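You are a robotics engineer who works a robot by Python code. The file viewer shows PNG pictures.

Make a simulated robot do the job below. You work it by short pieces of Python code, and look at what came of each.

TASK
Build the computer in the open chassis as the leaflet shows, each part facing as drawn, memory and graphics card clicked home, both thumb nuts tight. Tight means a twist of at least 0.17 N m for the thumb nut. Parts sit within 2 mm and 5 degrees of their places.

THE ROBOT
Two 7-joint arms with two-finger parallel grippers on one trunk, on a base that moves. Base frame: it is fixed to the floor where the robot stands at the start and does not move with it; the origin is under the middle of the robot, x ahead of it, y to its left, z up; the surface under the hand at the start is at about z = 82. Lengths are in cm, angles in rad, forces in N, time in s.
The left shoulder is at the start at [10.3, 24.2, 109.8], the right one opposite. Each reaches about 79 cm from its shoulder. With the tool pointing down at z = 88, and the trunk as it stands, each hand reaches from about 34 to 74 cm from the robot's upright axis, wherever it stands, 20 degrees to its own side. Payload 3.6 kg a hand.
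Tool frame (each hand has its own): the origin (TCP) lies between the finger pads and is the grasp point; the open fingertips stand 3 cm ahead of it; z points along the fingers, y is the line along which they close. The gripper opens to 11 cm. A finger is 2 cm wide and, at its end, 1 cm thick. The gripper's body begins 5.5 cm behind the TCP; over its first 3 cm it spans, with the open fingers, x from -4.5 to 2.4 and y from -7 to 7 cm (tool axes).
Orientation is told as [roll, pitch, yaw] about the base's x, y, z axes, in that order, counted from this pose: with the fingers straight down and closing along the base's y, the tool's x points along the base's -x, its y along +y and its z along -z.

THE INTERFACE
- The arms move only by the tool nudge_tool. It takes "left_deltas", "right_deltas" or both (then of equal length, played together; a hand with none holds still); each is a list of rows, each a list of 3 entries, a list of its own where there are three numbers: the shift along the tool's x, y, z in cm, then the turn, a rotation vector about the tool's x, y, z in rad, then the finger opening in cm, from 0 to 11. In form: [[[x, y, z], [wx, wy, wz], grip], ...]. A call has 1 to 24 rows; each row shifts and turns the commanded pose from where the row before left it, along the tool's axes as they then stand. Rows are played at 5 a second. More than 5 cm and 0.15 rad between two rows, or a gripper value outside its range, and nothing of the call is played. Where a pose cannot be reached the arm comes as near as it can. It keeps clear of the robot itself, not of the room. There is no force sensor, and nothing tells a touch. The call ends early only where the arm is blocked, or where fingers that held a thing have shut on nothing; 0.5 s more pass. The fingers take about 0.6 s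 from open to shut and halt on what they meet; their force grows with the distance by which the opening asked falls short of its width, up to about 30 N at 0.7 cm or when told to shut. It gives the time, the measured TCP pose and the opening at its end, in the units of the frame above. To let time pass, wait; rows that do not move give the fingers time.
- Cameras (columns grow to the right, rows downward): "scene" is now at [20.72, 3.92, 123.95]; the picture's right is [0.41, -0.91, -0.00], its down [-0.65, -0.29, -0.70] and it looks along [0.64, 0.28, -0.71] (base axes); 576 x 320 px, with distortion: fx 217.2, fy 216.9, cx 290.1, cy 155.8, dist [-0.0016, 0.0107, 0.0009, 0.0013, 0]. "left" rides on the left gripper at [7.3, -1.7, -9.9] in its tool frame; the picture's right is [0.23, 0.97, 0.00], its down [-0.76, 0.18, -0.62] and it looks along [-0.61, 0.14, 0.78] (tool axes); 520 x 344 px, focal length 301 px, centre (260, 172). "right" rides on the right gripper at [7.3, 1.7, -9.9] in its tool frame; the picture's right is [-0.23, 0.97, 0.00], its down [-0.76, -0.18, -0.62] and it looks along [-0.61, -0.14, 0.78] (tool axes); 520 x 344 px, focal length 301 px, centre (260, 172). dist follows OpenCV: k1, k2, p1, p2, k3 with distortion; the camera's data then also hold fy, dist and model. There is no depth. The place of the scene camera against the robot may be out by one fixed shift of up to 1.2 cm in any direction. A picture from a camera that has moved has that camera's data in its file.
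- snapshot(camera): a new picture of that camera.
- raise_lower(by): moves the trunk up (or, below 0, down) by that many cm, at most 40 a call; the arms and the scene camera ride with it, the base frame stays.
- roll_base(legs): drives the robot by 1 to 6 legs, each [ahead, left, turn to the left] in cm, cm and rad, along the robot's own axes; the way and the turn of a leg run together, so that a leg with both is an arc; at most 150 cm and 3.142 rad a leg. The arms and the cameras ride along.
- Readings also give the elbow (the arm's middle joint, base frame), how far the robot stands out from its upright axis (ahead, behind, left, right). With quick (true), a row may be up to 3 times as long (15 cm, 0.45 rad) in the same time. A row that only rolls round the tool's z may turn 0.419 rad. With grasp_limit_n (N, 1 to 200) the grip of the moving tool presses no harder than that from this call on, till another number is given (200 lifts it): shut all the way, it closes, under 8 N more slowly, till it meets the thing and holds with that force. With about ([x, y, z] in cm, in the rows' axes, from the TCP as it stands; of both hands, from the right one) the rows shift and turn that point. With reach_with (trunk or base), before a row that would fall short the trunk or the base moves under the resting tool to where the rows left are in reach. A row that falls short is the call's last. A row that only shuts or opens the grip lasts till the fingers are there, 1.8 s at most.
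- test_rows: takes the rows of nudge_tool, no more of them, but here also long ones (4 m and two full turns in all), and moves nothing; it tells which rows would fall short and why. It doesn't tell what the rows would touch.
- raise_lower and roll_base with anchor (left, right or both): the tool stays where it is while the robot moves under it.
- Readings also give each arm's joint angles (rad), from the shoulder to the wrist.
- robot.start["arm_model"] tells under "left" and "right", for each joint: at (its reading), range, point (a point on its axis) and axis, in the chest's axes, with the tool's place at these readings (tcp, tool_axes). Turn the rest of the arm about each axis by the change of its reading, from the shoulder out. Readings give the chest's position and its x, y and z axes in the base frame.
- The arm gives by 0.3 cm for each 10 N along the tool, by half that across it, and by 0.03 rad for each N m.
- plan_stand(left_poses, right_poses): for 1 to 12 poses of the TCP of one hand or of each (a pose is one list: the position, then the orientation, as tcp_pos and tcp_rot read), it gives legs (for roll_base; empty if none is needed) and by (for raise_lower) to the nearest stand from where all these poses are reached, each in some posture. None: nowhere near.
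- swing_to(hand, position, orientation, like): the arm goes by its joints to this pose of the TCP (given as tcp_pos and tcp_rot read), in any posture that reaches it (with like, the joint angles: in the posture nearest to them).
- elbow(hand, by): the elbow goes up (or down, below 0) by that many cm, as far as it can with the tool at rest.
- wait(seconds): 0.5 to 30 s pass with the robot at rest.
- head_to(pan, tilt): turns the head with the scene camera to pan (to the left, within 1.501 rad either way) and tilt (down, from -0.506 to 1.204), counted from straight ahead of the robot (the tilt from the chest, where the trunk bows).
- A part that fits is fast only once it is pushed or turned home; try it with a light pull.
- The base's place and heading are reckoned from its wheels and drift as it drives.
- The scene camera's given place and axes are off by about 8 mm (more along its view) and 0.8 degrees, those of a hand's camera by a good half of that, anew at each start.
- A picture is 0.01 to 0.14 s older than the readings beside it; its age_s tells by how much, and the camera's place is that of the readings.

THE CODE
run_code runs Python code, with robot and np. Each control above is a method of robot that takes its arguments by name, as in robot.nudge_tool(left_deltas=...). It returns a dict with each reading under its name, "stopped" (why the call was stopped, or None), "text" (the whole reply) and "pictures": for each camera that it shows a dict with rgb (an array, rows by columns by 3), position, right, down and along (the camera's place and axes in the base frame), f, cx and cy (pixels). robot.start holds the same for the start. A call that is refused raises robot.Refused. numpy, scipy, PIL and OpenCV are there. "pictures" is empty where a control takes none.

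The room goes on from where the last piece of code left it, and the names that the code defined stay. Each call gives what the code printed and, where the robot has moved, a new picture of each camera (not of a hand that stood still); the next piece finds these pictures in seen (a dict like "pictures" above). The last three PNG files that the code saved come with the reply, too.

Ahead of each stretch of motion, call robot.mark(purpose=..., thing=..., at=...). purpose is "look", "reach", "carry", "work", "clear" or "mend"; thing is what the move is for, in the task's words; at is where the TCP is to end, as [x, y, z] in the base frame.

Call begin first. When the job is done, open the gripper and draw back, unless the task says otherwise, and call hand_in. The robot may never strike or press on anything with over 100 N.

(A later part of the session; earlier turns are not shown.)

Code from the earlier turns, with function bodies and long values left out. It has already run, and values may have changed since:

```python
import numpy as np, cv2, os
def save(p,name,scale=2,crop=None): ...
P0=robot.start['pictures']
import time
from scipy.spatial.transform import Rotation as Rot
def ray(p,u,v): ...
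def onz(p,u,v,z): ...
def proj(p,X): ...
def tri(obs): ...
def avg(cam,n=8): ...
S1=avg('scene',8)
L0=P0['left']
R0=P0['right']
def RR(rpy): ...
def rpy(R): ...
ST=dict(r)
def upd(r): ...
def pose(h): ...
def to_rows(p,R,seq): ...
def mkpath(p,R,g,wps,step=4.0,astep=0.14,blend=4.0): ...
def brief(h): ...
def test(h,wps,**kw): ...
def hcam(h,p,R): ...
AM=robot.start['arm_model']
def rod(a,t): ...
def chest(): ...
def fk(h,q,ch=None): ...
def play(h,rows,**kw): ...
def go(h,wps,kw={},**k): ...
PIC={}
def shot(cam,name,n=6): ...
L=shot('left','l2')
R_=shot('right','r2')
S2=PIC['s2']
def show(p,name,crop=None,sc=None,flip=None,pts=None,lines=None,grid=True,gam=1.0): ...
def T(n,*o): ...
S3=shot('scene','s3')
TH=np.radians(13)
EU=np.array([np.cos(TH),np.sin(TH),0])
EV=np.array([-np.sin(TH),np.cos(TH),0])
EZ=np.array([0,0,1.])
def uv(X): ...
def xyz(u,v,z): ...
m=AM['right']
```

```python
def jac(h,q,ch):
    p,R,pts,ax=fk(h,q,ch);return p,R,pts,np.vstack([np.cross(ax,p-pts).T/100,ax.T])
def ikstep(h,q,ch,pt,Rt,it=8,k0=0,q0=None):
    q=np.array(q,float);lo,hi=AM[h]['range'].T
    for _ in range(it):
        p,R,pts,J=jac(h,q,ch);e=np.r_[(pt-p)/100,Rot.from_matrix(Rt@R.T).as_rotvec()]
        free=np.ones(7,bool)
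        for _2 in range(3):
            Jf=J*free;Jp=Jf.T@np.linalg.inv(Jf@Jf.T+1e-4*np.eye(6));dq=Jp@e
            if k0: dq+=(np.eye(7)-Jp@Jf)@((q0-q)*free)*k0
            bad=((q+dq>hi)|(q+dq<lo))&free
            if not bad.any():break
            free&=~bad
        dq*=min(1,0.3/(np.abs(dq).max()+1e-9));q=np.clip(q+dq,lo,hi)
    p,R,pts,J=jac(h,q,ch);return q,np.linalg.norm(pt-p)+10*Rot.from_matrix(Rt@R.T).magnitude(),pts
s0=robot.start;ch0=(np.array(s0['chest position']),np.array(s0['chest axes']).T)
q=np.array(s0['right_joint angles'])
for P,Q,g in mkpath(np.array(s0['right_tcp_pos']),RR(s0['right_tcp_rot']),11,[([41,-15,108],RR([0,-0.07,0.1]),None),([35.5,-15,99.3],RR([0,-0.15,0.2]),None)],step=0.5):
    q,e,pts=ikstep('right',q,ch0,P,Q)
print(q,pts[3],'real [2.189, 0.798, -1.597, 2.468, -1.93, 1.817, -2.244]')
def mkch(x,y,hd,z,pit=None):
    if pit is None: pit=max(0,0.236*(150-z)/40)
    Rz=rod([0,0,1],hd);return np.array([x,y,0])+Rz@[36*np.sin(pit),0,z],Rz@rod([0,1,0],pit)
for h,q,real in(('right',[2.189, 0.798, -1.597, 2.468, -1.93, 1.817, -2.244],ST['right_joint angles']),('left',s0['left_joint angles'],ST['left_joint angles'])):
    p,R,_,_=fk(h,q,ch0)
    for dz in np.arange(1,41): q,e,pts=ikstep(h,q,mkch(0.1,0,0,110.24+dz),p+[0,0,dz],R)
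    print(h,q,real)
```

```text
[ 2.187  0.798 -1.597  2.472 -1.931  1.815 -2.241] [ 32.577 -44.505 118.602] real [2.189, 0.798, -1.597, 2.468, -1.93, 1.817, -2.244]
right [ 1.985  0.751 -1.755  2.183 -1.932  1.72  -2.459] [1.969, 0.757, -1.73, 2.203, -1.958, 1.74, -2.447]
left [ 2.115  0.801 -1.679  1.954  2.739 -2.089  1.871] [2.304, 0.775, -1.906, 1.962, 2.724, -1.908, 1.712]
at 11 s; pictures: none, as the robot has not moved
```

```python
LTL=np.array([45.7,19.6,108.5]);LTR=np.array([52.5,-21.2,108.8]);LBL=np.array([29.5,16.6,83]);
la=(LTR-LTL);LW=np.linalg.norm(la);la/=LW;lb=LBL-LTL;lb-=la*(lb@la);LH=np.linalg.norm(lb);lb/=LH
def dleaf(X):
    d=np.atleast_2d(X)-LTL;a=np.clip(d@la,0,LW);b=np.clip(d@lb,0,LH)
    return np.linalg.norm(d-np.outer(a,la)-np.outer(b,lb),axis=1)
HP=np.array([[x,y,z] for x in(-4.5,2.4) for y in(-7,0,7) for z in(-5.5,-9,-12)]+[[x,y,z] for x in(6,10.5) for y in(-1,4.5) for z in(-8,-14)]+[[x,y,3] for x in(-1,1) for y in(-3,3)])
def clear(pts,p,R):
    t=np.linspace(0,1,12)[:,None];seg=lambda a,b:a+(b-a)*t
    c1=dleaf(np.vstack([seg(pts[1],pts[3])])).min()-5.5
    c2=dleaf(np.vstack([seg(pts[3],pts[4]),seg(pts[4],pts[5]),seg(pts[5],pts[6])])).min()-5
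    c3=dleaf(p+HP@R.T).min()
    return min(c1,c2,c3)
def YW(deg): return RR([0,0,TH+np.radians(deg)])
def family(h,ch,P,Q,n=25,seed=0,branch=1):
    rs=np.random.RandomState(seed);lo,hi=AM[h]['range'].T;out=[]
    for i in range(n):
        q=np.array([rs.uniform(0.5,2.9),rs.uniform(-.2,1.5),rs.uniform(-2.5,-.5),1.2,rs.uniform(-2.8,0),branch*1.6,rs.uniform(-2.8,2.8)])
        q,e,pts=ikstep(h,q,ch,P,Q,it=30)
        if e<0.05: out.append((clear(pts,P,Q),min((q-lo).min(),(hi-q).min()),q,pts))
    return out
TG=dict(cpu=(72.6,-24,86.5,-90),sock=(54.5,47,87.5,90),ram=(64,-12,88,180),slot=(54,35,88,180),cool=(77,2.5,93,-90),nut=(63,6,87,180),nutL=(54.5,53,90,180),dr=(59.5,-24.5,93,-90),bay=(37,22,93,-90),psu=(66.5,-16.3,90,180),gpu=(78.7,-15,90,-90),gs=(41,48,90,-90))
def stand(vs,phi,zc,u0=0):
    pit=max(0,0.236*(150-zc)/40);cx=36*np.sin(pit)+1.9;ph=np.radians(phi)
    v0=vs-cx*np.sin(ph)+24.2*np.cos(ph);b=xyz(u0,v0,0);return mkch(b[0],b[1],ph+TH,zc),b
t=time.time()
for vs,phi,zc in((1,45,112),(1,45,118),(1,35,112)):
    ch,b=stand(vs,phi,zc);print('---',vs,phi,zc,b)
    for n in('cpu','sock','ram','nut','dr','gpu'):
        u,v,z,y=TG[n];f=[x for x in family('right',ch,xyz(u,v,z),YW(y),n=14)]
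        if f:
            x=max(f,key=lambda x:x[0]);print(n,len(f),round(x[0],1),round(x[1],2),x[2],uv(x[3][3]))
        else: print(n,'none')
print(time.time()-t)
```

```text
--- 1 45 112 [-2.499 10.824  0.   ]
cpu 6 -0.1 0.81 [ 1.023  1.754 -1.294  1.046 -1.618  1.455 -1.958] [ 45.055 -22.143 114.199]
sock 4 6.4 0.29 [ 2.012  0.17  -2.276  1.007 -1.38   1.373  2.603] [ 48.042  20.609 116.479]
ram 6 4.4 0.53 [ 0.661  2.038 -1.067  1.786 -1.509  1.116  0.241] [ 41.987 -22.132 122.832]
nut 9 -2.5 0.23 [ 2.363  1.545 -2.332  1.903 -2.121  1.658  0.643] [ 48.608 -18.514 111.463]
dr 2 -0.9 0.34 [ 1.675  2.229 -1.532  1.719 -2.079  1.82  -1.868] [ 31.036 -29.483 113.697]
gpu 7 -1.3 0.11 [ 2.399  1.445 -2.452  0.861 -1.844  1.687 -1.933] [ 50.07  -16.462 113.013]
--- 1 45 118 [-2.697 11.684  0.   ]
cpu 6 3.0 0.86 [ 0.564  1.625 -1.055  0.891 -1.423  1.292 -1.989] [ 46.517 -19.944 117.377]
sock 4 8.5 0.36 [ 1.807  0.16  -2.202  0.885 -1.484  1.341  2.584] [ 47.161  21.231 117.448]
ram 10 8.7 0.46 [ 2.078  0.458  2.107  1.694  1.026  1.032 -1.466] [ 52.93    8.068 124.677]
nut 9 3.4 0.26 [ 2.088  1.463 -2.308  1.807 -2.026  1.375  0.741] [ 49.129 -16.614 117.579]
dr 5 4.4 0.42 [ 1.155  2.151 -1.581  1.666 -1.594  1.216 -1.693] [ 34.268 -27.116 125.942]
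gpu 7 3.6 0.07 [ 2.009  1.32  -2.493  0.697 -1.389  1.429 -1.959] [ 51.165 -13.164 117.737]
--- 1 35 112 [-3.406 14.755  0.   ]
cpu 8 -1.7 0.05 [ 2.315  1.436 -2.513  0.878 -1.689  1.539 -2.048] [ 44.724 -20.521 112.478]
sock 3 7.0 0.37 [ 1.961  0.004 -2.194  0.901 -1.439  1.44   2.511] [ 46.126  20.659 115.091]
ram 9 -0.3 0.8 [ 0.783  1.762 -0.875  1.69  -1.869  1.484  0.152] [ 39.471 -24.657 115.723]
nut 10 1.5 0.14 [ 2.346  1.254 -2.428  1.809 -1.896  1.441  0.664] [ 47.623 -16.501 115.755]
dr 4 1.5 0.54 [ 1.186  2.028 -1.266  1.633 -1.783  1.56  -1.807] [ 31.564 -27.953 118.749]
gpu 8 -0.6 0.15 [ 2.072  1.111 -2.416  0.608 -1.482  1.613 -2.062] [ 50.279 -12.255 113.754]
1.8527710437774658
at 11 s; pictures: none, as the robot has not moved
```

```python
def trace(h,ch,P,Q,q0,ds=0.12,n=45):
    lo,hi=AM[h]['range'].T;out=[]
    for sg in(1,-1):
        q=q0.copy();prev=None
        for i in range(n):
            p,R,pts,J=jac(h,q,ch);N=np.linalg.svd(J)[2][-1]
            N=N*sg if prev is None else N*np.sign(N@prev);prev=N
            out.append((clear(pts,P,Q),min((q-lo).min(),(hi-q).min()),q.copy(),pts))
            q,e,pts=ikstep(h,q+N*ds,ch,P,Q,it=2)
            if e>0.2 or min((q-lo).min(),(hi-q).min())<0.02:break
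    return out
def seedik(h,ch,P,Q,seed=0,n=12):
    rs=np.random.RandomState(seed)
    for i in range(n):
        q=np.array([rs.uniform(1,2.4),rs.uniform(0.2,1.3),rs.uniform(-2.3,-1.2),1.2,-1.6 if h=='right' else 2.4,1.5 if h=='right' else -1.5,rs.uniform(-2.8,2.8)])
        q,e,pts=ikstep(h,q,ch,P,Q,it=25)
        if e<0.05 and q[2]<0: return q
def standh(h,vs,phi,zc,u0=0):
    s=1 if h=='right' else -1
    pit=max(0,0.236*(150-zc)/40);cx=36*np.sin(pit)+1.9;ph=np.radians(phi)
    v0=vs-cx*np.sin(ph)+s*24.2*np.cos(ph);b=xyz(u0,v0,0);return mkch(b[0],b[1],ph+TH,zc),b
t=time.time()
for h,sg in(('right',1),('left',-1)):
  for vs,phi,zc in((2,45,116),(2,50,122),(2,60,122),(2,60,126),(-5,50,122),(-5,50,126),(10,50,122)):
    ch,b=standh(h,vs,phi*sg,zc);s=''
    for n in TG:
        u,v,z,y=TG[n];q=seedik(h,ch,xyz(u,v,z),YW(y),n=5)
        if q is None: s+=f' {n}:--';continue
        f=[x for x in trace(h,ch,xyz(u,v,z),YW(y),q,0.2,25) if x[1]>0.1] or [(-99,0,q)]
        x=max(f,key=lambda x:x[0]);s+=f' {n}:{x[0]:.0f}/{x[2][3]:.1f}'
    print(h,vs,phi,zc,s)
print(time.time()-t)
```

```text
right 2 45 116  cpu:6/0.9 sock:10/1.0 ram:9/1.7 slot:8/1.6 cool:4/1.1 nut:1/1.8 nutL:12/0.4 dr:7/1.7 bay:-- psu:11/1.5 gpu:2/0.7 gs:15/1.4
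right 2 50 122  cpu:7/0.8 sock:12/0.9 ram:10/1.6 slot:10/1.5 cool:8/1.1 nut:5/1.8 nutL:-- dr:7/1.6 bay:-- psu:12/1.5 gpu:6/0.6 gs:16/1.3
right 2 60 122  cpu:9/0.9 sock:11/1.0 ram:10/1.7 slot:10/1.6 cool:14/1.2 nut:8/1.8 nutL:14/0.1 dr:-- bay:-99/2.5 psu:13/1.5 gpu:9/0.8 gs:16/1.4
right 2 60 126  cpu:9/0.7 sock:13/0.8 ram:10/1.6 slot:12/1.5 cool:11/1.1 nut:9/1.7 nutL:-- dr:-- bay:7/2.4 psu:13/1.4 gpu:8/0.6 gs:17/1.3
right -5 50 122  cpu:10/1.0 sock:-- ram:10/1.7 slot:10/1.2 cool:9/1.1 nut:7/1.7 nutL:-- dr:7/1.8 bay:-- psu:12/1.6 gpu:7/0.8 gs:14/0.8
right -5 50 126  cpu:9/0.9 sock:-- ram:10/1.6 slot:11/1.1 cool:12/0.9 nut:8/1.6 nutL:-- dr:7/1.7 bay:-- psu:13/1.5 gpu:8/0.6 gs:16/0.7
right 10 50 122  cpu:-- sock:14/1.3 ram:10/1.5 slot:10/1.8 cool:8/1.1 nut:8/1.8 nutL:17/1.1 dr:-- bay:-- psu:12/1.3 gpu:-- gs:18/1.7
left 2 45 116  cpu:3/0.9 sock:-- ram:5/1.7 slot:-- cool:5/1.1 nut:7/1.8 nutL:-- dr:7/1.7 bay:-- psu:6/1.5 gpu:3/0.7 gs:--
left 2 50 122  cpu:6/0.8 sock:-- ram:8/1.6 slot:20/1.5 cool:9/1.1 nut:8/1.8 nutL:-- dr:7/1.6 bay:-- psu:10/1.5 gpu:6/0.6 gs:14/1.3
left 2 60 122  cpu:6/0.9 sock:9/1.0 ram:8/1.7 slot:-- cool:13/1.2 nut:8/1.8 nutL:-- dr:7/1.7 bay:-- psu:8/1.5 gpu:7/0.8 gs:10/1.4
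left 2 60 126  cpu:7/0.7 sock:-- ram:9/1.6 slot:20/1.5 cool:11/1.1 nut:8/1.7 nutL:-- dr:7/1.6 bay:-- psu:12/1.4 gpu:8/0.6 gs:13/1.3
left -5 50 122  cpu:7/1.0 sock:-- ram:7/1.7 slot:18/1.2 cool:8/1.0 nut:7/1.7 nutL:-- dr:7/1.8 bay:-- psu:9/1.6 gpu:7/0.8 gs:--
left -5 50 126  cpu:8/0.9 sock:-- ram:8/1.6 slot:-- cool:11/0.9 nut:8/1.6 nutL:-- dr:7/1.7 bay:-- psu:11/1.5 gpu:8/0.6 gs:--
left 10 50 122  cpu:-- sock:23/1.3 ram:9/1.5 slot:20/1.8 cool:10/1.1 nut:7/1.8 nutL:-- dr:7/1.3 bay:-- psu:10/1.3 gpu:-- gs:23/1.7
4.867220640182495
at 11 s; pictures: none, as the robot has not moved
```

```python
r=upd(robot.head_to(pan=0.0,tilt=0.93))
S4=shot('scene','s4')
ls=[]
for rr in (20,25,30):
    a=np.linspace(-1.2,1.2,40);ls.append((np.c_[rr*np.cos(a),rr*np.sin(a),0*a+20],(255,0,0)))
show(S4,'a.png',(180,220,420,320),gam=0.6,lines=ls);print(S4['position'])
```

```text
[ 10.03   0.   163.22]
at 12 s; pictures: scene, a.png
```

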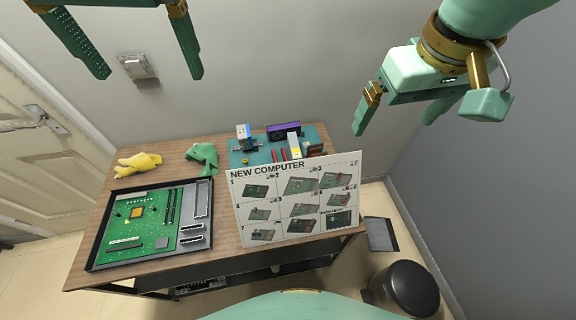

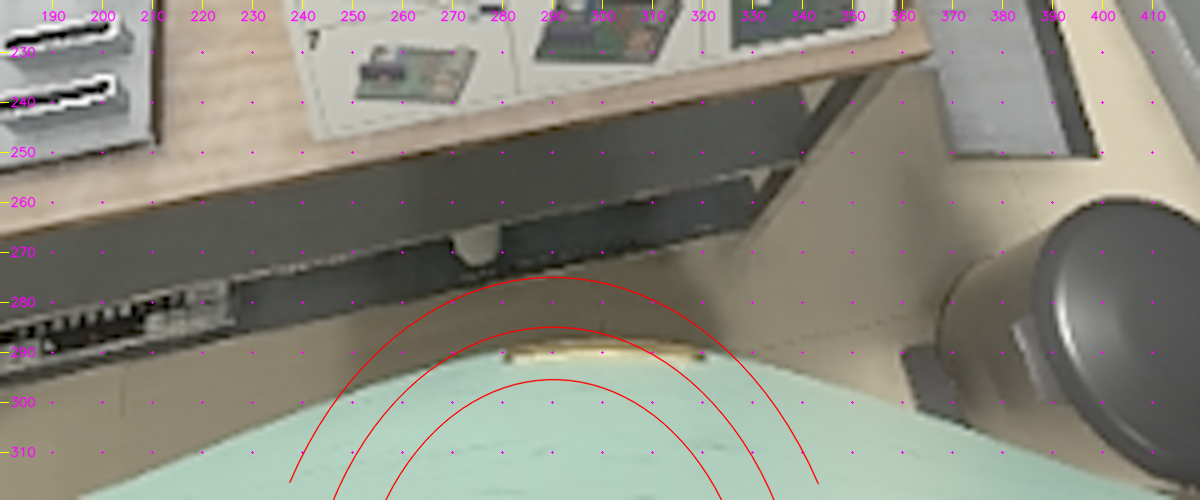

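```python
robot.mark(purpose="look",thing="room for the base at the table",at=[34,-18,139])
r=go('right',[([34,-18,139],RR([0,0.33,0.1]),None)])
A=shot('right','base1')
ls=[]
for rr in (20,25,30):
    a=np.linspace(-2,2,60);ls.append((np.c_[rr*np.cos(a),rr*np.sin(a),0*a+20],(255,0,0)))
show(A,'a.png',(150,0,450,150),gam=0.6,lines=ls);print(A['position'])
```

```text
right pos [34.07, -17.94, 138.89] rot [0.003, 0.333, 0.104] w 10.97 q [1.957, 0.717, -1.824, 1.925, -1.682, 2.011, -2.759] elb [25.95, -42.28, 159.11] | chest [0.27, -0.04, 150.23] base [0.16, 0.01, 0.001] t 13.4 stopped None
[ 30.18 -16.69 150.85]
at 13 s; pictures: scene, right, a.png
```

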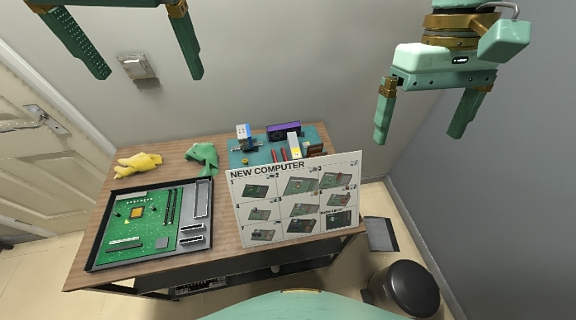

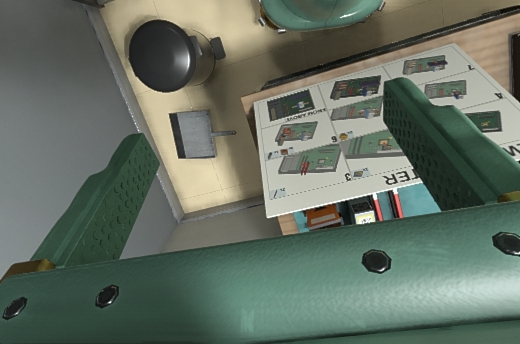

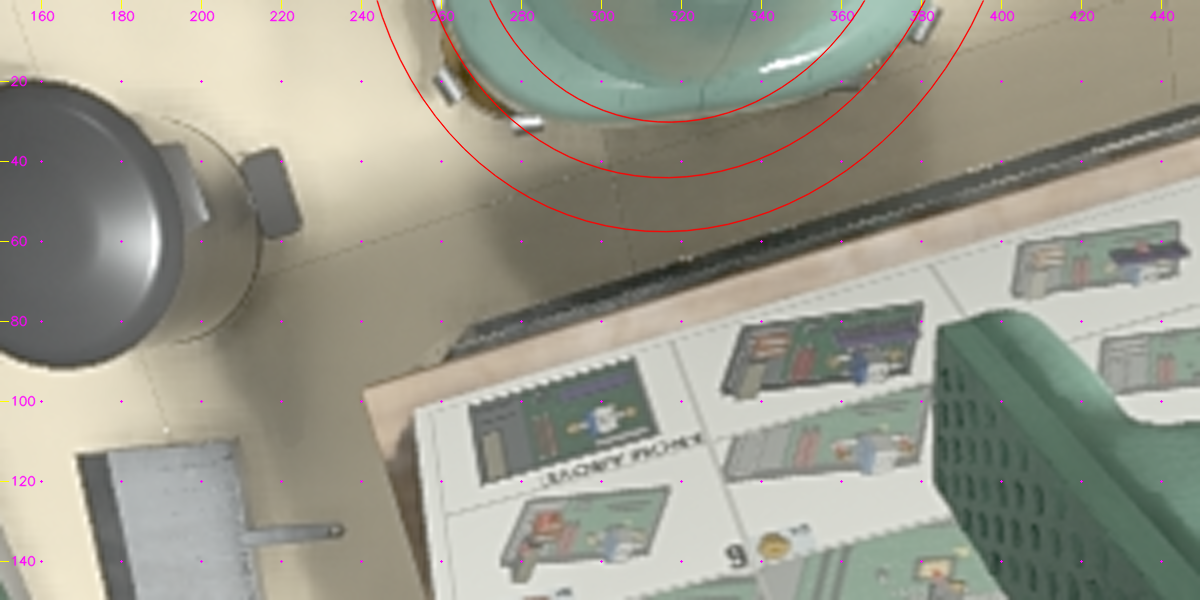

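```python
for z in (5,12,45): print(z,uv(onz(A,380,44.5,z)),uv(onz(A,440,27.5,z)),uv(onz(A,300,69,z)),'wheel',np.linalg.norm(onz(A,258.5,18,z)[:2]),np.linalg.norm(onz(A,263,26,z)[:2]),np.linalg.norm(onz(A,277,33,z)[:2]),np.linalg.norm(onz(A,385,3,z)[:2]))
def sim(h,q,ch,wps,verbose=True,**k):
    p,R,pts,_=fk(h,q,ch);q=np.array(q,float);lo,hi=AM[h]['range'].T;res=[]
    seq=mkpath(p,R,5,wps,**k)
    for P,Q,g in seq:
        q0=q.copy();rv=Rot.from_matrix(R.T@Q).as_rotvec()
        for t in(.25,.5,.75,1): q,e,pts=ikstep(h,q,ch,p+(P-p)*t,R@Rot.from_rotvec(rv*t).as_matrix(),it=3)
        p,R=P,Q;res.append((clear(pts,P,Q),min((q-lo).min(),(hi-q).min()),e,np.abs(q-q0).max()))
        if verbose>1: print(uv(P),q,uv(pts[3]),np.round(res[-1],2))
    res=np.array(res)
    if verbose: print(f'rows {len(seq)} clear {res[:,0].min():.1f} lim {res[:,1].min():.2f} err {res[:,2].max():.2f} dq {res[:,3].max():.2f} q',q,'elb',uv(pts[3]))
    sim.res=res
    return q
for vs,phi,zc in((2,58,122),(2,50,122),(2,66,122),(2,58,119),(2,62,125)):
    ch,b=stand(vs,phi,zc);print('---',vs,phi,zc,b)
    q=np.array(ST['right_joint angles']);hd=np.radians(phi)+TH
    p,R,_,_=fk('right',q,mkch(b[0],b[1],hd,150.2))
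    for dz in np.linspace(0,zc-150.2,20): q,e,pts=ikstep('right',q,mkch(b[0],b[1],hd,150.2+dz),p+[0,0,dz],R)
    print(q,uv(p))
    q=sim('right',q,ch,[(xyz(56,22,110),YW(20),None),(xyz(66,0,108),YW(-50),None),(xyz(72.6,-24,100),YW(-90),None),(xyz(72.6,-24,87),None,None)])
    q=sim('right',q,ch,[(xyz(72.6,-24,104),None,None),(xyz(64,10,105),YW(-180),None),(xyz(54.5,47,95),YW(90),None),(xyz(54.5,47,87.5),None,None)])
    q=sim('right',q,ch,[(xyz(54.5,47,98),None,None),(xyz(62,10,103),YW(150),None),(xyz(64,-10,100),YW(180),None),(xyz(64,-10,88),None,None)])
```

```text
5 [32.847 19.306  5.   ] [34.636 44.081  5.   ] [ 31.044 -16.345   5.   ] wheel 27.636474810427536 27.746413556807443 25.28743599374016 30.280872935680588
12 [32.502 17.273 12.   ] [34.205 40.859 12.   ] [ 30.785 -16.667  12.   ] wheel 27.637912492505947 27.860487342523076 25.667095304699338 28.698736001303157
45 [30.874  7.69  45.   ] [32.172 25.669 45.   ] [ 29.565 -18.184  45.   ] wheel 28.140058312802594 28.72004781525888 27.560330505413884 22.982547665384796
--- 2 58 122 [-1.843  7.982  0.   ]
[ 2.082  0.805 -1.709  2.159 -1.672  2.013 -2.578] [ 33.108  27.324 139.266]
rows 25 clear -4.9 lim 0.11 err 0.00 dq 0.15 q [ 2.701  2.141 -2.097  0.882 -2.732  1.854 -2.258] elb [ 44.274 -18.715 108.756]
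rows 29 clear -3.7 lim 0.00 err 18.33 dq 0.96 q [ 1.736  0.393 -2.24   0.946 -1.476  1.228  2.679] elb [ 48.718  22.009 119.909]
rows 20 clear -4.7 lim 0.00 err 0.00 dq 0.33 q [ 2.399  2.306 -2.177  1.716 -2.611  1.893 -0.047] elb [ 38.198 -23.026 108.593]
--- 2 50 122 [-2.602 11.268  0.   ]
[ 2.082  0.805 -1.709  2.159 -1.672  2.013 -2.578] [ 35.449  25.903 139.266]
rows 24 clear -2.4 lim 0.01 err 0.00 dq 0.21 q [ 2.811  1.937 -2.558  0.783 -2.341  1.66  -2.151] elb [ 44.745 -18.958 112.047]
rows 29 clear -0.5 lim 0.00 err 0.00 dq 0.35 q [ 1.678  0.278 -2.112  0.89  -1.609  1.309  2.627] elb [ 47.902  21.479 118.454]
rows 20 clear -5.0 lim 0.02 err 0.00 dq 0.32 q [ 2.528  2.166 -2.345  1.668 -2.582  1.869 -0.047] elb [ 38.071 -22.707 109.042]
--- 2 66 122 [-1.057  4.578  0.   ]
[ 2.082  0.805 -1.709  2.159 -1.672  2.013 -2.578] [ 30.124  28.253 139.266]
rows 26 clear -4.8 lim 0.00 err 0.00 dq 0.15 q [ 2.599  2.271 -1.853  0.932 -2.86   1.925 -2.305] elb [ 44.215 -18.533 107.51 ]
rows 29 clear -4.8 lim 0.00 err 34.96 dq 0.30 q [ 2.946  1.955 -2.508  2.176 -2.702  2.471  2.144] elb [ 51.737 -11.265 111.425]
rows 25 clear -4.7 lim 0.01 err 25.74 dq 0.95 q [ 2.289  2.428 -2.063  1.743 -2.588  1.871 -0.019] elb [ 38.441 -23.441 109.012]
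--- 2 58 119 [-1.723  7.464  0.   ]
[ 2.094  0.812 -1.696  2.182 -1.669  2.013 -2.558] [ 33.108  26.792 139.266]
rows 25 clear -4.9 lim 0.00 err 0.00 dq 0.14 q [ 2.683  2.157 -1.984  0.978 -2.846  1.998 -2.31 ] elb [ 44.027 -19.372 105.922]
rows 29 clear -4.9 lim 0.00 err 4.22 dq 0.60 q [ 1.802  0.437 -2.174  1.025 -1.566  1.305  2.704] elb [ 49.881  21.039 118.437]
rows 20 clear -5.0 lim 0.01 err 0.00 dq 0.35 q [ 2.438  2.325 -2.088  1.775 -2.705  2.064 -0.138] elb [ 38.205 -23.013 105.202]
--- 2 62 125 [-1.577  6.832  0.   ]
[ 2.07   0.797 -1.722  2.135 -1.674  2.013 -2.597] [ 31.693  28.407 139.266]
rows 25 clear -3.3 lim 0.21 err 0.00 dq 0.16 q [ 2.65   2.178 -2.099  0.792 -2.649  1.732 -2.23 ] elb [ 44.787 -17.928 111.235]
rows 29 clear -1.6 lim 0.00 err 38.66 dq 0.25 q [ 2.966  1.898 -2.514  2.215 -2.619  2.471  2.171] elb [ 51.111 -12.49  116.027]
rows 25 clear -3.8 lim 0.00 err 30.73 dq 0.67 q [ 2.304  2.335 -2.214  1.665 -2.509  1.715  0.048] elb [ 38.727 -23.098 112.262]
at 13 s; pictures: none, as the robot has not moved
```

```python
def scan(h,ch,P,Q,wps,q0=None,ds=0.25,top=3,pr=True):
    q=q0 if q0 is not None else seedik(h,ch,P,Q,n=30)
    if q is None: print('no ik');return []
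    out=[]
    for c,m,qq,pts in trace(h,ch,P,Q,q,ds,30):
        if c<2 or m<0.05: continue
        qe=sim(h,qq,ch,wps,verbose=0,step=5,astep=0.2);r=sim.res
        out.append((min(c,r[:,0].min()),min(m,r[:,1].min()),r[:,2].max(),r[:,3].max(),qq,qe))
    out.sort(key=lambda x:-(min(x[0],8)+10*min(x[1],0.25)-20*x[2]-5*x[3]))
    if pr:
        for x in out[:top]: print('  ',np.round(x[:4],2),np.round(x[4],2),np.round(x[5],2))
    return out
t=time.time()
for vs,phi,zc in((2,40,120),(2,50,122),(2,58,122),(2,70,122),(2,85,124)):
    ch,b=stand(vs,phi,zc,1);print('---',vs,phi,zc,b)
    print('cpu');scan('right',ch,xyz(72.6,-24,87),YW(-90),[(xyz(72.6,-24,102),None,None),(xyz(68,10,103),YW(-180),None),(xyz(54.5,47,95),YW(90),None),(xyz(54.5,47,87.5),None,None)],top=2)
    print('ram');scan('right',ch,xyz(64,-10,88),YW(180),[(xyz(64,-10,100),None,None),(xyz(64,10,102),YW(-180),None),(xyz(54.5,34,98),None,None),(xyz(54.5,34,88),None,None)],top=2)
print(time.time()-t)
```

```text
--- 2 40 120 [-2.454 15.077  0.   ]
cpu
   [3.31 0.38 0.   0.34] [ 1.68  1.47 -2.19  0.77 -1.41  1.3  -2.06] [ 1.49  0.18 -1.54  0.9  -2.27  1.68  2.49]
   [3.69 0.18 0.   0.41] [ 1.82  1.46 -2.38  0.77 -1.34  1.28 -2.07] [ 1.56  0.18 -1.71  0.9  -2.08  1.58  2.54]
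ram
   [-3.06  0.41  0.    0.19] [ 1.49  1.72 -1.76  1.67 -1.94  1.32  0.27] [ 1.35  0.65 -1.39  1.56 -2.46  1.82  1.03]
   [-4.95  0.28  0.    0.18] [ 1.3   1.72 -1.61  1.67 -1.91  1.28  0.28] [ 1.26  0.63 -1.25  1.56 -2.58  1.92  0.95]
--- 2 50 122 [-1.627 11.493  0.   ]
cpu
   [4.4  0.16 0.   0.36] [ 1.88  1.7  -2.41  0.87 -1.44  1.23 -1.99] [ 1.41  0.34 -1.46  0.94 -2.32  1.67  2.54]
   [3.08 0.28 0.   0.32] [ 1.69  1.68 -2.29  0.87 -1.35  1.19 -2.  ] [ 1.36  0.33 -1.34  0.94 -2.45  1.74  2.5 ]
ram
   [7.98 0.   0.   0.2 ] [ 0.01  1.98 -0.96  1.71 -1.11  0.58  0.31] [-1.15  2.56  0.64  1.59 -1.53  0.94  1.42]
   [7.98 0.   0.   0.2 ] [-0.12  2.02 -0.91  1.71 -0.95  0.51  0.22] [-1.15  2.57  0.64  1.59 -1.53  0.94  1.42]
--- 2 58 122 [-0.868  8.207  0.   ]
cpu
   [3.03 0.3  0.   0.33] [ 1.83  1.91 -2.26  0.96 -1.57  1.25 -1.94] [ 1.33  0.47 -1.29  0.99 -2.46  1.75  2.54]
   [3.03 0.3  0.   0.33] [ 1.83  1.91 -2.26  0.96 -1.57  1.25 -1.94] [ 1.33  0.47 -1.29  0.99 -2.46  1.75  2.54]
ram
   [7.98 0.06 0.   0.25] [ 0.58  1.98 -1.46  1.76 -1.33  0.65  0.42] [-1.06  2.5   0.49  1.63 -1.44  0.84  1.46]
   [7.98 0.   0.   0.18] [ 0.26  2.01 -1.29  1.76 -1.05  0.51  0.31] [-1.03  2.57  0.39  1.63 -1.31  0.75  1.43]
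--- 2 70 122 [0.316 3.078 0.   ]
cpu
   [3.37 0.27 0.   0.34] [ 1.83  2.17 -2.18  1.01 -1.68  1.29 -1.91] [ 1.31  0.68 -1.28  1.02 -2.38  1.7   2.6 ]
   [2.11 0.26 0.   0.33] [ 1.94  2.21 -2.12  1.01 -1.87  1.39 -1.93] [ 1.45  0.69 -1.57  1.02 -2.13  1.55  2.68]
ram
   [7.98 0.19 0.   0.24] [ 0.76  2.09 -1.79  1.79 -1.19  0.54  0.4 ] [-0.96  2.36  0.31  1.65 -1.36  0.77  1.48]
   [7.98 0.04 0.   0.18] [ 0.62  2.08 -1.73  1.79 -1.03  0.47  0.32] [-0.92  2.52  0.12  1.65 -1.03  0.59  1.36]
--- 2 85 124 [ 1.708 -2.955  0.   ]
cpu
   [3.97 0.09 0.   0.34] [ 1.8   2.35 -2.3   0.91 -1.49  1.19 -1.95] [ 1.07  0.84 -0.91  0.94 -2.52  1.73  2.51]
   [4.12 0.06 0.   0.34] [ 1.88  2.39 -2.2   0.91 -1.68  1.28 -1.95] [ 1.29  0.9  -1.4   0.94 -2.13  1.52  2.65]
ram
   [7.98 0.14 0.   0.18] [ 0.89  2.13 -2.16  1.73 -0.79  0.39  0.18] [-0.9   2.36 -0.11  1.59 -0.78  0.5   1.21]
   [7.98 0.12 0.   0.22] [ 0.98  2.17 -2.18  1.73 -0.98  0.44  0.29] [-0.89  2.22  0.04  1.59 -1.16  0.64  1.4 ]
17.0274441242218
at 13 s; pictures: none, as the robot has not moved
```

```python
def rodb(a,t):
    K=np.array([[0,-a[2],a[1]],[a[2],0,-a[0]],[-a[1],a[0],0]]);return np.eye(3)+np.sin(t)[:,None,None]*K+(1-np.cos(t))[:,None,None]*(K@K)
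def fkb(h,q,ch):
    m=AM[h];N=len(q);t=np.broadcast_to(ch[0],(N,3)).copy();R=np.broadcast_to(ch[1],(N,3,3)).copy();pts=np.empty((N,7,3));ax=np.empty((N,7,3))
    for i in range(7):
        pts[:,i]=R@m['point'][i]+t;ax[:,i]=R@m['axis'][i]
        R=R@rodb(m['axis'][i],q[:,i]-m['at'][i]);t=pts[:,i]-R@m['point'][i]
    return R@m['tcp']+t,R@m['tool_axes'].T,pts,ax
def ikb(h,q,ch,P,Q,it=2):
    lo,hi=AM[h]['range'].T
    for k in range(it+1):
        p,R,pts,ax=fkb(h,q,ch);e=np.c_[(P-p)/100,Rot.from_matrix(Q@R.transpose(0,2,1)).as_rotvec()]
        if k==it:break
        Jt=np.concatenate([np.cross(ax,p[:,None]-pts)/100,ax],2);J=Jt.transpose(0,2,1)
        dq=(Jt@np.linalg.solve(J@Jt+1e-5*np.eye(6),e[...,None]))[...,0]
        dq*=np.minimum(1,0.4/(np.abs(dq).max(1,keepdims=True)+1e-9));q=np.clip(q+dq,lo,hi)
    return q,100*np.linalg.norm(e[:,:3],axis=1)+10*np.linalg.norm(e[:,3:],axis=1),pts
def clearb(pts):
    t=np.linspace(0,1,8)[None,:,None];seg=lambda a,b:pts[:,a,None]+(pts[:,b,None]-pts[:,a,None])*t
    X=np.concatenate([seg(2,3),seg(3,4),seg(4,5)],1);return dleaf(X.reshape(-1,3)).reshape(len(pts),-1).min(1)-5.3
def postures(h,ch,P,Q,N=250,seed=0):
    lo,hi=AM[h]['range'].T;q=np.random.RandomState(seed).uniform(lo+.2,hi-.2,(N,7));q[:,3]=1.3
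    q,e,pts=ikb(h,q,ch,P,Q,25);ok=(e<0.05)&(clearb(pts)>1)&(np.minimum(q-lo,hi-q).min(1)>0.08);return q[ok]
def simb(h,q,ch,p,R,wps,**k):
    lo,hi=AM[h]['range'].T;N=len(q);C=clearb(fkb(h,q,ch)[2]);M=np.minimum(q-lo,hi-q).min(1);E=np.zeros(N);D=np.zeros(N)
    for P,Q,g in mkpath(p,R,5,wps,step=2,astep=0.1,**k):
        q0=q;q,e,pts=ikb(h,q,ch,P,Q,2);C=np.minimum(C,clearb(pts));M=np.minimum(M,np.minimum(q-lo,hi-q).min(1));E=np.maximum(E,e);D=np.maximum(D,np.abs(q-q0).max(1))
    return q,C,M,E,D
def scanb(h,ch,path,top=1,tag='',N=250):
    P,Q=xyz(*path[0][:3]),YW(path[0][3]);q=postures(h,ch,P,Q,N)
    if not len(q):
        if top:print(tag,'none')
        return None
    qe,C,M,E,D=simb(h,q,ch,P,Q,[(xyz(*w[:3]),YW(w[3]),None) for w in path[1:]])
    sc=np.minimum(C,10)+15*np.minimum(M,0.25)-20*np.maximum(E-.05,0)-8*D;o=np.argsort(-sc)
    for i in o[:top]: print(tag,f'C{C[i]:.1f} M{M[i]:.2f} E{E[i]:.1f} D{D[i]:.2f}',np.round(q[i],2),np.round(qe[i],2))
    return q[o],qe[o],C[o],M[o],E[o],D[o]
PATHS=dict(cpu=[(72.6,-24,87,-90),(72.6,-24,102,-90),(68,10,105,-180),(54.5,47,95,90),(54.5,47,87.5,90)],
 ram=[(64,-10,88,180),(64,-10,100,180),(64,10,104,180),(54.5,34,98,180),(54.5,34,88,180)])
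t=time.time()
for h,vs,phi,zc in(('right',2,45,122),('right',2,55,125),('right',2,65,126),('right',2,75,127),('left',2,-50,123),('left',2,-65,126)):
    ch,b=standh(h,vs,phi,zc,1.5);print('---',h,vs,phi,zc,b)
    for n in PATHS: scanb(h,ch,PATHS[n],2,n)
print(time.time()-t)
```

```text
--- right 2 45 122 [-1.594 13.572  0.   ]
cpu C4.8 M0.23 E0.0 D0.20 [ 1.72  1.57 -2.33  0.84 -1.32  1.2  -2.02] [ 1.42  0.26 -1.49  0.92 -2.31  1.66  2.53]
cpu C4.9 M0.22 E0.0 D0.21 [ 1.73  1.57 -2.35  0.84 -1.32  1.2  -2.02] [ 1.43  0.26 -1.5   0.92 -2.3   1.66  2.53]
ram C2.1 M0.46 E0.0 D0.09 [ 1.82  1.84 -2.11  1.69  1.86 -1.32 -2.1 ] [ 1.49  0.72 -1.68  1.58  1.83 -1.55 -1.01]
ram C1.8 M0.43 E0.0 D0.08 [ 1.87  1.84 -2.14  1.69 -2.05  1.34  0.29] [ 1.47  0.73 -1.65  1.58 -2.24  1.57  1.21]
--- right 2 55 125 [-0.786 10.072  0.   ]
cpu C3.0 M0.09 E0.0 D0.22 [ 1.59  1.68 -2.47  0.85 -1.01  1.03 -2.04] [ 1.2   0.36 -1.12  0.9  -2.64  1.76  2.45]
cpu C1.9 M0.11 E0.0 D0.22 [ 1.44  1.67 -2.38  0.85 -0.93  1.01 -2.06] [ 1.17  0.34 -1.02  0.9  -2.75  1.81  2.4 ]
ram C10.1 M0.02 E0.0 D0.06 [ 2.32  0.91  2.31  1.69  0.8   0.45 -1.15] [ 1.93 -0.34  2.55  1.56  1.04  0.8  -0.22]
ram C10.1 M0.01 E0.0 D0.06 [ 2.31  0.91  2.31  1.69  0.81  0.46 -1.16] [ 1.92 -0.34  2.54  1.56  1.05  0.81 -0.23]
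--- right 2 65 126 [0.134 6.087 0.   ]
cpu C5.7 M0.12 E0.0 D0.16 [ 1.96  2.02 -2.45  0.9  -1.55  1.18 -1.94] [ 1.24  0.54 -1.29  0.91 -2.39  1.61  2.58]
cpu C5.0 M0.15 E0.0 D0.16 [ 2.01  2.05 -2.42  0.9  -1.64  1.22 -1.94] [ 1.29  0.55 -1.41  0.91 -2.28  1.56  2.62]
ram C10.3 M0.08 E0.0 D0.07 [ 2.28  1.01  2.19  1.71  1.06  0.54 -1.39] [ 1.82 -0.27  2.39  1.57  1.18  0.92 -0.31]
ram C10.3 M0.08 E0.0 D0.06 [ 2.44  1.06  2.15  1.71  0.91  0.43 -1.25] [ 1.88 -0.2   2.49  1.57  1.11  0.82 -0.25]
--- right 2 75 127 [1.074 2.017 0.   ]
cpu C10.7 M0.07 E0.0 D0.16 [ 2.74  1.6   1.54  0.88  0.54  0.99 -2.7 ] [ 1.37 -0.15  1.68  0.89  1.31  1.48  1.67]
cpu C10.7 M0.00 E0.0 D0.16 [ 2.56  1.6   1.73  0.88  0.53  0.98 -2.69] [ 1.32 -0.15  1.55  0.89  1.39  1.55  1.65]
ram C10.4 M0.23 E0.0 D0.06 [ 2.33  1.15  2.06  1.7   1.15  0.59 -1.46] [ 1.76 -0.12  2.33  1.56  1.23  0.96 -0.33]
ram C10.4 M0.23 E0.0 D0.06 [ 2.32  1.14  2.06  1.7   1.16  0.59 -1.46] [ 1.76 -0.12  2.33  1.56  1.23  0.96 -0.33]
--- left 2 -50 123 [ 3.199 -7.19   0.   ]
cpu C6.3 M0.02 E0.0 D0.20 [ 1.66  0.72 -2.17  0.88 -1.5   1.23  2.16] [ 2.17  2.38 -1.91  0.93 -2.3   1.63 -2.56]
cpu C3.5 M0.18 E0.0 D0.15 [ 1.46  0.77 -1.69  0.88 -1.93  1.44  2.14] [ 2.02  2.33 -2.05  0.93 -2.    1.47 -2.48]
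ram C9.9 M0.22 E0.0 D0.09 [-0.84  2.29  0.02  1.71 -1.22  0.59  0.97] [ 0.99  2.11 -2.07  1.58 -0.98  0.6  -0.37]
ram C9.7 M0.21 E0.0 D0.12 [-0.88  2.11  0.23  1.71 -1.54  0.81  1.03] [ 1.1   2.14 -2.1   1.58 -1.14  0.67 -0.29]
--- left 2 -65 126 [ 1.889 -1.515  0.   ]
cpu C2.3 M0.00 E0.0 D0.16 [ 1.    0.96 -0.97  0.9  -2.33  1.57  2.09] [ 1.81  2.5  -2.32  0.91 -1.48  1.16 -2.44]
cpu C1.9 M0.01 E0.0 D0.16 [ 0.97  0.95 -0.91  0.9  -2.38  1.6   2.08] [ 1.8   2.5  -2.33  0.91 -1.46  1.15 -2.44]
ram C10.3 M0.11 E0.0 D0.10 [-0.78  2.12 -0.21  1.71 -1.18  0.46  1.05] [ 1.25  2.29 -2.45  1.57 -0.96  0.51 -0.35]
ram C10.3 M0.10 E0.0 D0.09 [-0.84  2.25 -0.29  1.71 -0.78  0.33  0.82] [ 1.2   2.25 -2.46  1.57 -0.81  0.47 -0.44]
1.6184022426605225
at 13 s; pictures: none, as the robot has not moved
```

```python
def postures(h,ch,P,Q,N=250,seed=0):
    lo,hi=AM[h]['range'].T;q=np.random.RandomState(seed).uniform(lo+.2,hi-.2,(N,7));q[:,3]=1.3;s=1 if h=='right' else -1
    q[:,2]=-np.abs(q[:,2]);q[:,5]=s*1.3;q[:,4]=-s*np.abs(q[:,4])
    q,e,pts=ikb(h,q,ch,P,Q,25);ok=(e<0.05)&(clearb(pts)>1)&(np.minimum(q-lo,hi-q).min(1)>0.08)&(q[:,5]*s>0)&(q[:,2]<0.5);return q[ok]
def pp(a,b,ya,yb,zl=102,um=None):
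    um=um or max(a[0]-4,62)
    return [(*a,ya),(a[0],a[1],zl,ya),(um,max(10,a[1]+8),zl+3,(ya+yb)/2),(b[0],b[1],b[2]+10,yb),(*b,yb)]
PATHS=dict(cpu=[pp((72.6,-24,87),(54.5,47,87.5),-90,y) for y in(-270,90)],
 ram=[pp((64,-10,88),(54.5,34,88),y,y) for y in(0,180)],
 cool=[pp((77,2.5,94),(54.5,47,95),y,y,106) for y in(0,90,180,-90)],
 nut=[pp((63,6,87),(54.5,53,90),y,y,105) for y in(0,90,180,-90)],
 dr=[pp((59.5,-24.5,93),(37,22,93),y,y,107) for y in(90,-90)],
 psu=[pp((66.5,-16.3,90),(54,23,90),y,y,104) for y in(0,180)],
 gpu=[pp((78.7,-15,90),(41,48,90),y,y,108) for y in(90,-90)])
def table(h,vs,phi,zc,u0=1.5):
    ch,b=standh(h,vs,phi,zc,u0);s=f'{h} {vs} {phi} {zc}: '
    for n in PATHS:
        best=None
        for path in PATHS[n]:
            o=scanb(h,ch,path,0,N=90)
            if o is not None and o[4][0]<0.5:
                c=(min(o[2][0],10)+15*min(o[3][0],.25),o[2][0],o[3][0],path[0][3])
                if best is None or c>best:best=c
        s+=f'{n} '+('--' if best is None else f'{best[1]:.0f}/{best[2]:.2f}/{best[3]}')+'  '
    print(s)
t=time.time()
for a in [('right',2,30,122),('right',2,45,126),('right',2,80,127),('right',2,95,127),('right',2,60,132),('right',10,45,126),('right',10,70,128),('right',-6,45,128),('right',-6,75,130),('left',2,-40,122),('left',2,-55,126),('left',10,-40,122),('left',15,-30,116),('left',-6,-40,124)]: table(*a)
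print(time.time()-t)
```

```text
right 2 30 122: cpu --  ram 3/0.34/180  cool 8/0.25/-90  nut --  dr -1/0.07/-90  psu 2/0.31/180  gpu --  
right 2 45 126: cpu 6/0.43/-90  ram 4/0.35/180  cool 11/0.43/-90  nut --  dr 6/0.02/-90  psu 8/0.06/180  gpu 6/0.31/-90  
right 2 80 127: cpu 6/0.17/-90  ram 10/0.08/180  cool 10/0.44/-90  nut --  dr --  psu 10/0.12/180  gpu 7/0.24/-90  
right 2 95 127: cpu 6/0.00/-90  ram 10/0.09/180  cool 10/0.33/-90  nut --  dr --  psu --  gpu 7/0.18/-90  
right 2 60 132: cpu 5/0.02/-90  ram 5/0.25/0  cool 10/0.40/180  nut --  dr 4/0.04/-90  psu 6/0.14/180  gpu --  
right 10 45 126: cpu --  ram 4/0.34/180  cool 10/0.60/-90  nut 5/0.47/-90  dr --  psu 8/0.24/180  gpu --  
right 10 70 128: cpu --  ram 9/0.06/180  cool 11/0.44/-90  nut 8/0.26/-90  dr --  psu 9/0.19/180  gpu --  
right -6 45 128: cpu --  ram 4/0.28/0  cool --  nut --  dr 2/0.28/-90  psu 3/0.39/180  gpu 9/0.15/-90  
right -6 75 130: cpu --  ram 7/0.17/180  cool --  nut --  dr 8/0.02/-90  psu 9/0.06/180  gpu 6/0.09/-90  
left 2 -40 122: cpu 3/0.34/-90  ram 9/0.20/0  cool 12/0.18/90  nut --  dr --  psu 10/0.11/0  gpu 3/0.01/90  
left 2 -55 126: cpu 8/0.04/-90  ram 10/0.19/0  cool 15/0.17/90  nut --  dr --  psu 10/0.14/180  gpu --  
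left 10 -40 122: cpu --  ram 5/0.22/0  cool 9/0.20/180  nut 7/0.25/-90  dr --  psu 6/0.25/180  gpu --  
left 15 -30 116: cpu --  ram 4/0.28/180  cool 5/0.25/-90  nut 6/0.29/0  dr --  psu 2/0.26/180  gpu --  
left -6 -40 124: cpu --  ram 9/0.22/0  cool --  nut --  dr --  psu 10/0.18/0  gpu 6/0.24/-90  
22.200820207595825
at 13 s; pictures: none, as the robot has not moved
```

```python
def legs_to(x,y,hd,n=2):
    x0,y0,h0=ST['robot x, y, heading'];out=[]
    for i in range(n):
        th=(hd-h0)/n;h=h0+th*i;d=np.array([x-x0,y-y0])/n
        d=np.array([[np.cos(h),np.sin(h)],[-np.sin(h),np.cos(h)]])@d
        if abs(th)>1e-4: d=np.linalg.solve(np.array([[np.sin(th),np.cos(th)-1],[1-np.cos(th),np.sin(th)]])/th,d)
        out.append([float(d[0]),float(d[1]),float(th)])
    return out
ch,b=stand(2,46,125,1.2);print(b)
hd=np.radians(46)+TH
robot.mark(purpose="reach",thing="processor",at=(b+rod([0,0,1],hd)@[34,-18,114]).tolist())
lg=legs_to(b[0],b[1],hd);print(lg)
r=upd(robot.roll_base(legs=lg));brief('right')
if not r['stopped']:
    r=upd(robot.raise_lower(by=-25));brief('right')
    r=upd(robot.head_to(pan=-0.75,tilt=0.65));print(r['text'])
```

```text
[-1.899 13.559  0.   ]
[[0.7425965948459498, 6.888230267673361, 0.5143721293383273], [4.035434773471227, 5.631556810707625, 0.5143721293383273]]
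right pos [29.91, 34.65, 138.96] rot [0.0, 0.332, 1.164] w 10.97 q [1.957, 0.716, -1.826, 1.925, -1.684, 2.011, -2.758] elb [47.34, 15.73, 159.0] | chest [-2.31, 14.0, 150.17] base [-2.63, 13.67, 1.062] t 16.7 stopped None
right pos [29.99, 34.4, 114.04] rot [0.0, 0.329, 1.162] w 10.97 q [1.988, 0.773, -1.71, 2.058, -1.719, 2.059, -2.663] elb [50.02, 17.01, 132.38] | chest [-0.57, 16.62, 125.21] base [-2.63, 13.67, 1.062] t 20.4 stopped None
time: 21.9
left_tcp_pos: [-1.68, 54.74, 123.0]
left_tcp_rot: [0.001, 0.0, 1.061]
left_gripper_width: 10.99
left_joint angles: [2.489, 0.806, -1.948, 2.075, 2.759, -1.864, 1.742]
left_elbow: [-30.53, 54.67, 141.57]
right_tcp_pos: [30.04, 34.31, 114.06]
right_tcp_rot: [-0.002, 0.332, 1.161]
right_gripper_width: 10.97
right_joint angles: [1.986, 0.773, -1.71, 2.058, -1.719, 2.058, -2.663]
right_elbow: [50.02, 17.01, 132.38]
trunk travel left (down, up): [-36.6, 39.7]
robot x, y, heading: [-2.63, 13.67, 1.062]
stands out: [45.4, 29.7, 51.9, 50.4]
chest position: [-0.55, 16.65, 125.2]
chest axes: [[0.4876, 0.8678, -0.0962], [-0.8718, 0.4899, 0.0], [0.0471, 0.0839, 0.9954]]
head pan, tilt: [-0.749, 0.651]
at 22 s; pictures: scene, right, left
```

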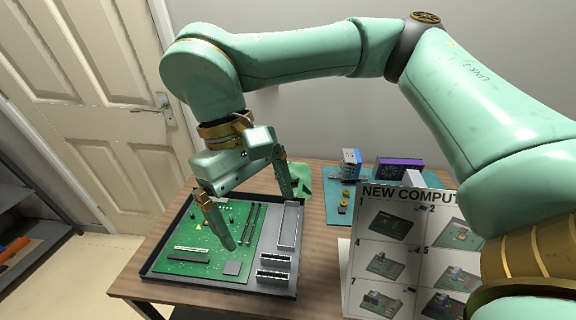

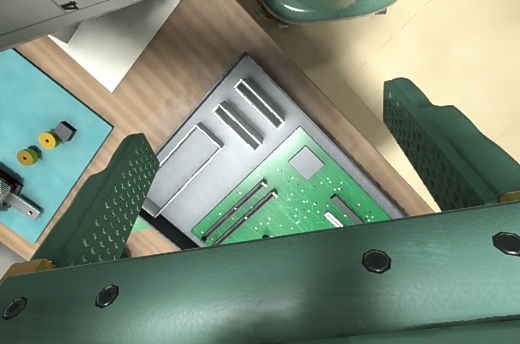

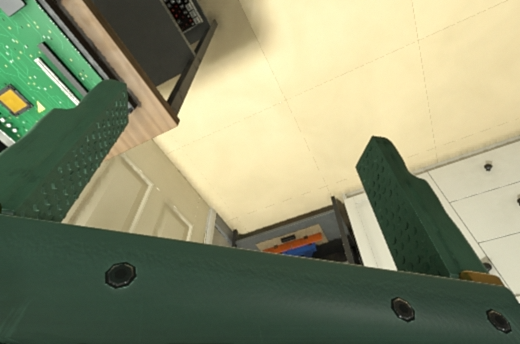

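```python
A=shot('right','c1');S5=shot('scene','s5');L5=shot('left','l5')
show(A,'a.png',sc=3,pts=[[52.732,24.004,83.07],[41.222,30.896,85.94],LTL])
show(A,'b.png',(0,100,120,230))
show(S5,'c.png',(120,130,470,320),pts=[[52.732,24.004,83.07],[41.222,30.896,85.94],LTL,[42.4,58,84.4]]);
print(uv(fk('right',ST['right_joint angles'])[2]))
```

```text
[[ 17.345   6.07  125.024]
 [ 22.379   1.484 125.024]
 [ 31.495   1.793 127.135]
 [ 52.611   5.395 132.297]
 [ 50.416  14.794 132.715]
 [ 40.577  31.717 132.131]
 [ 39.522  30.288 126.932]]
at 22 s; pictures: a.png, b.png, c.png
```

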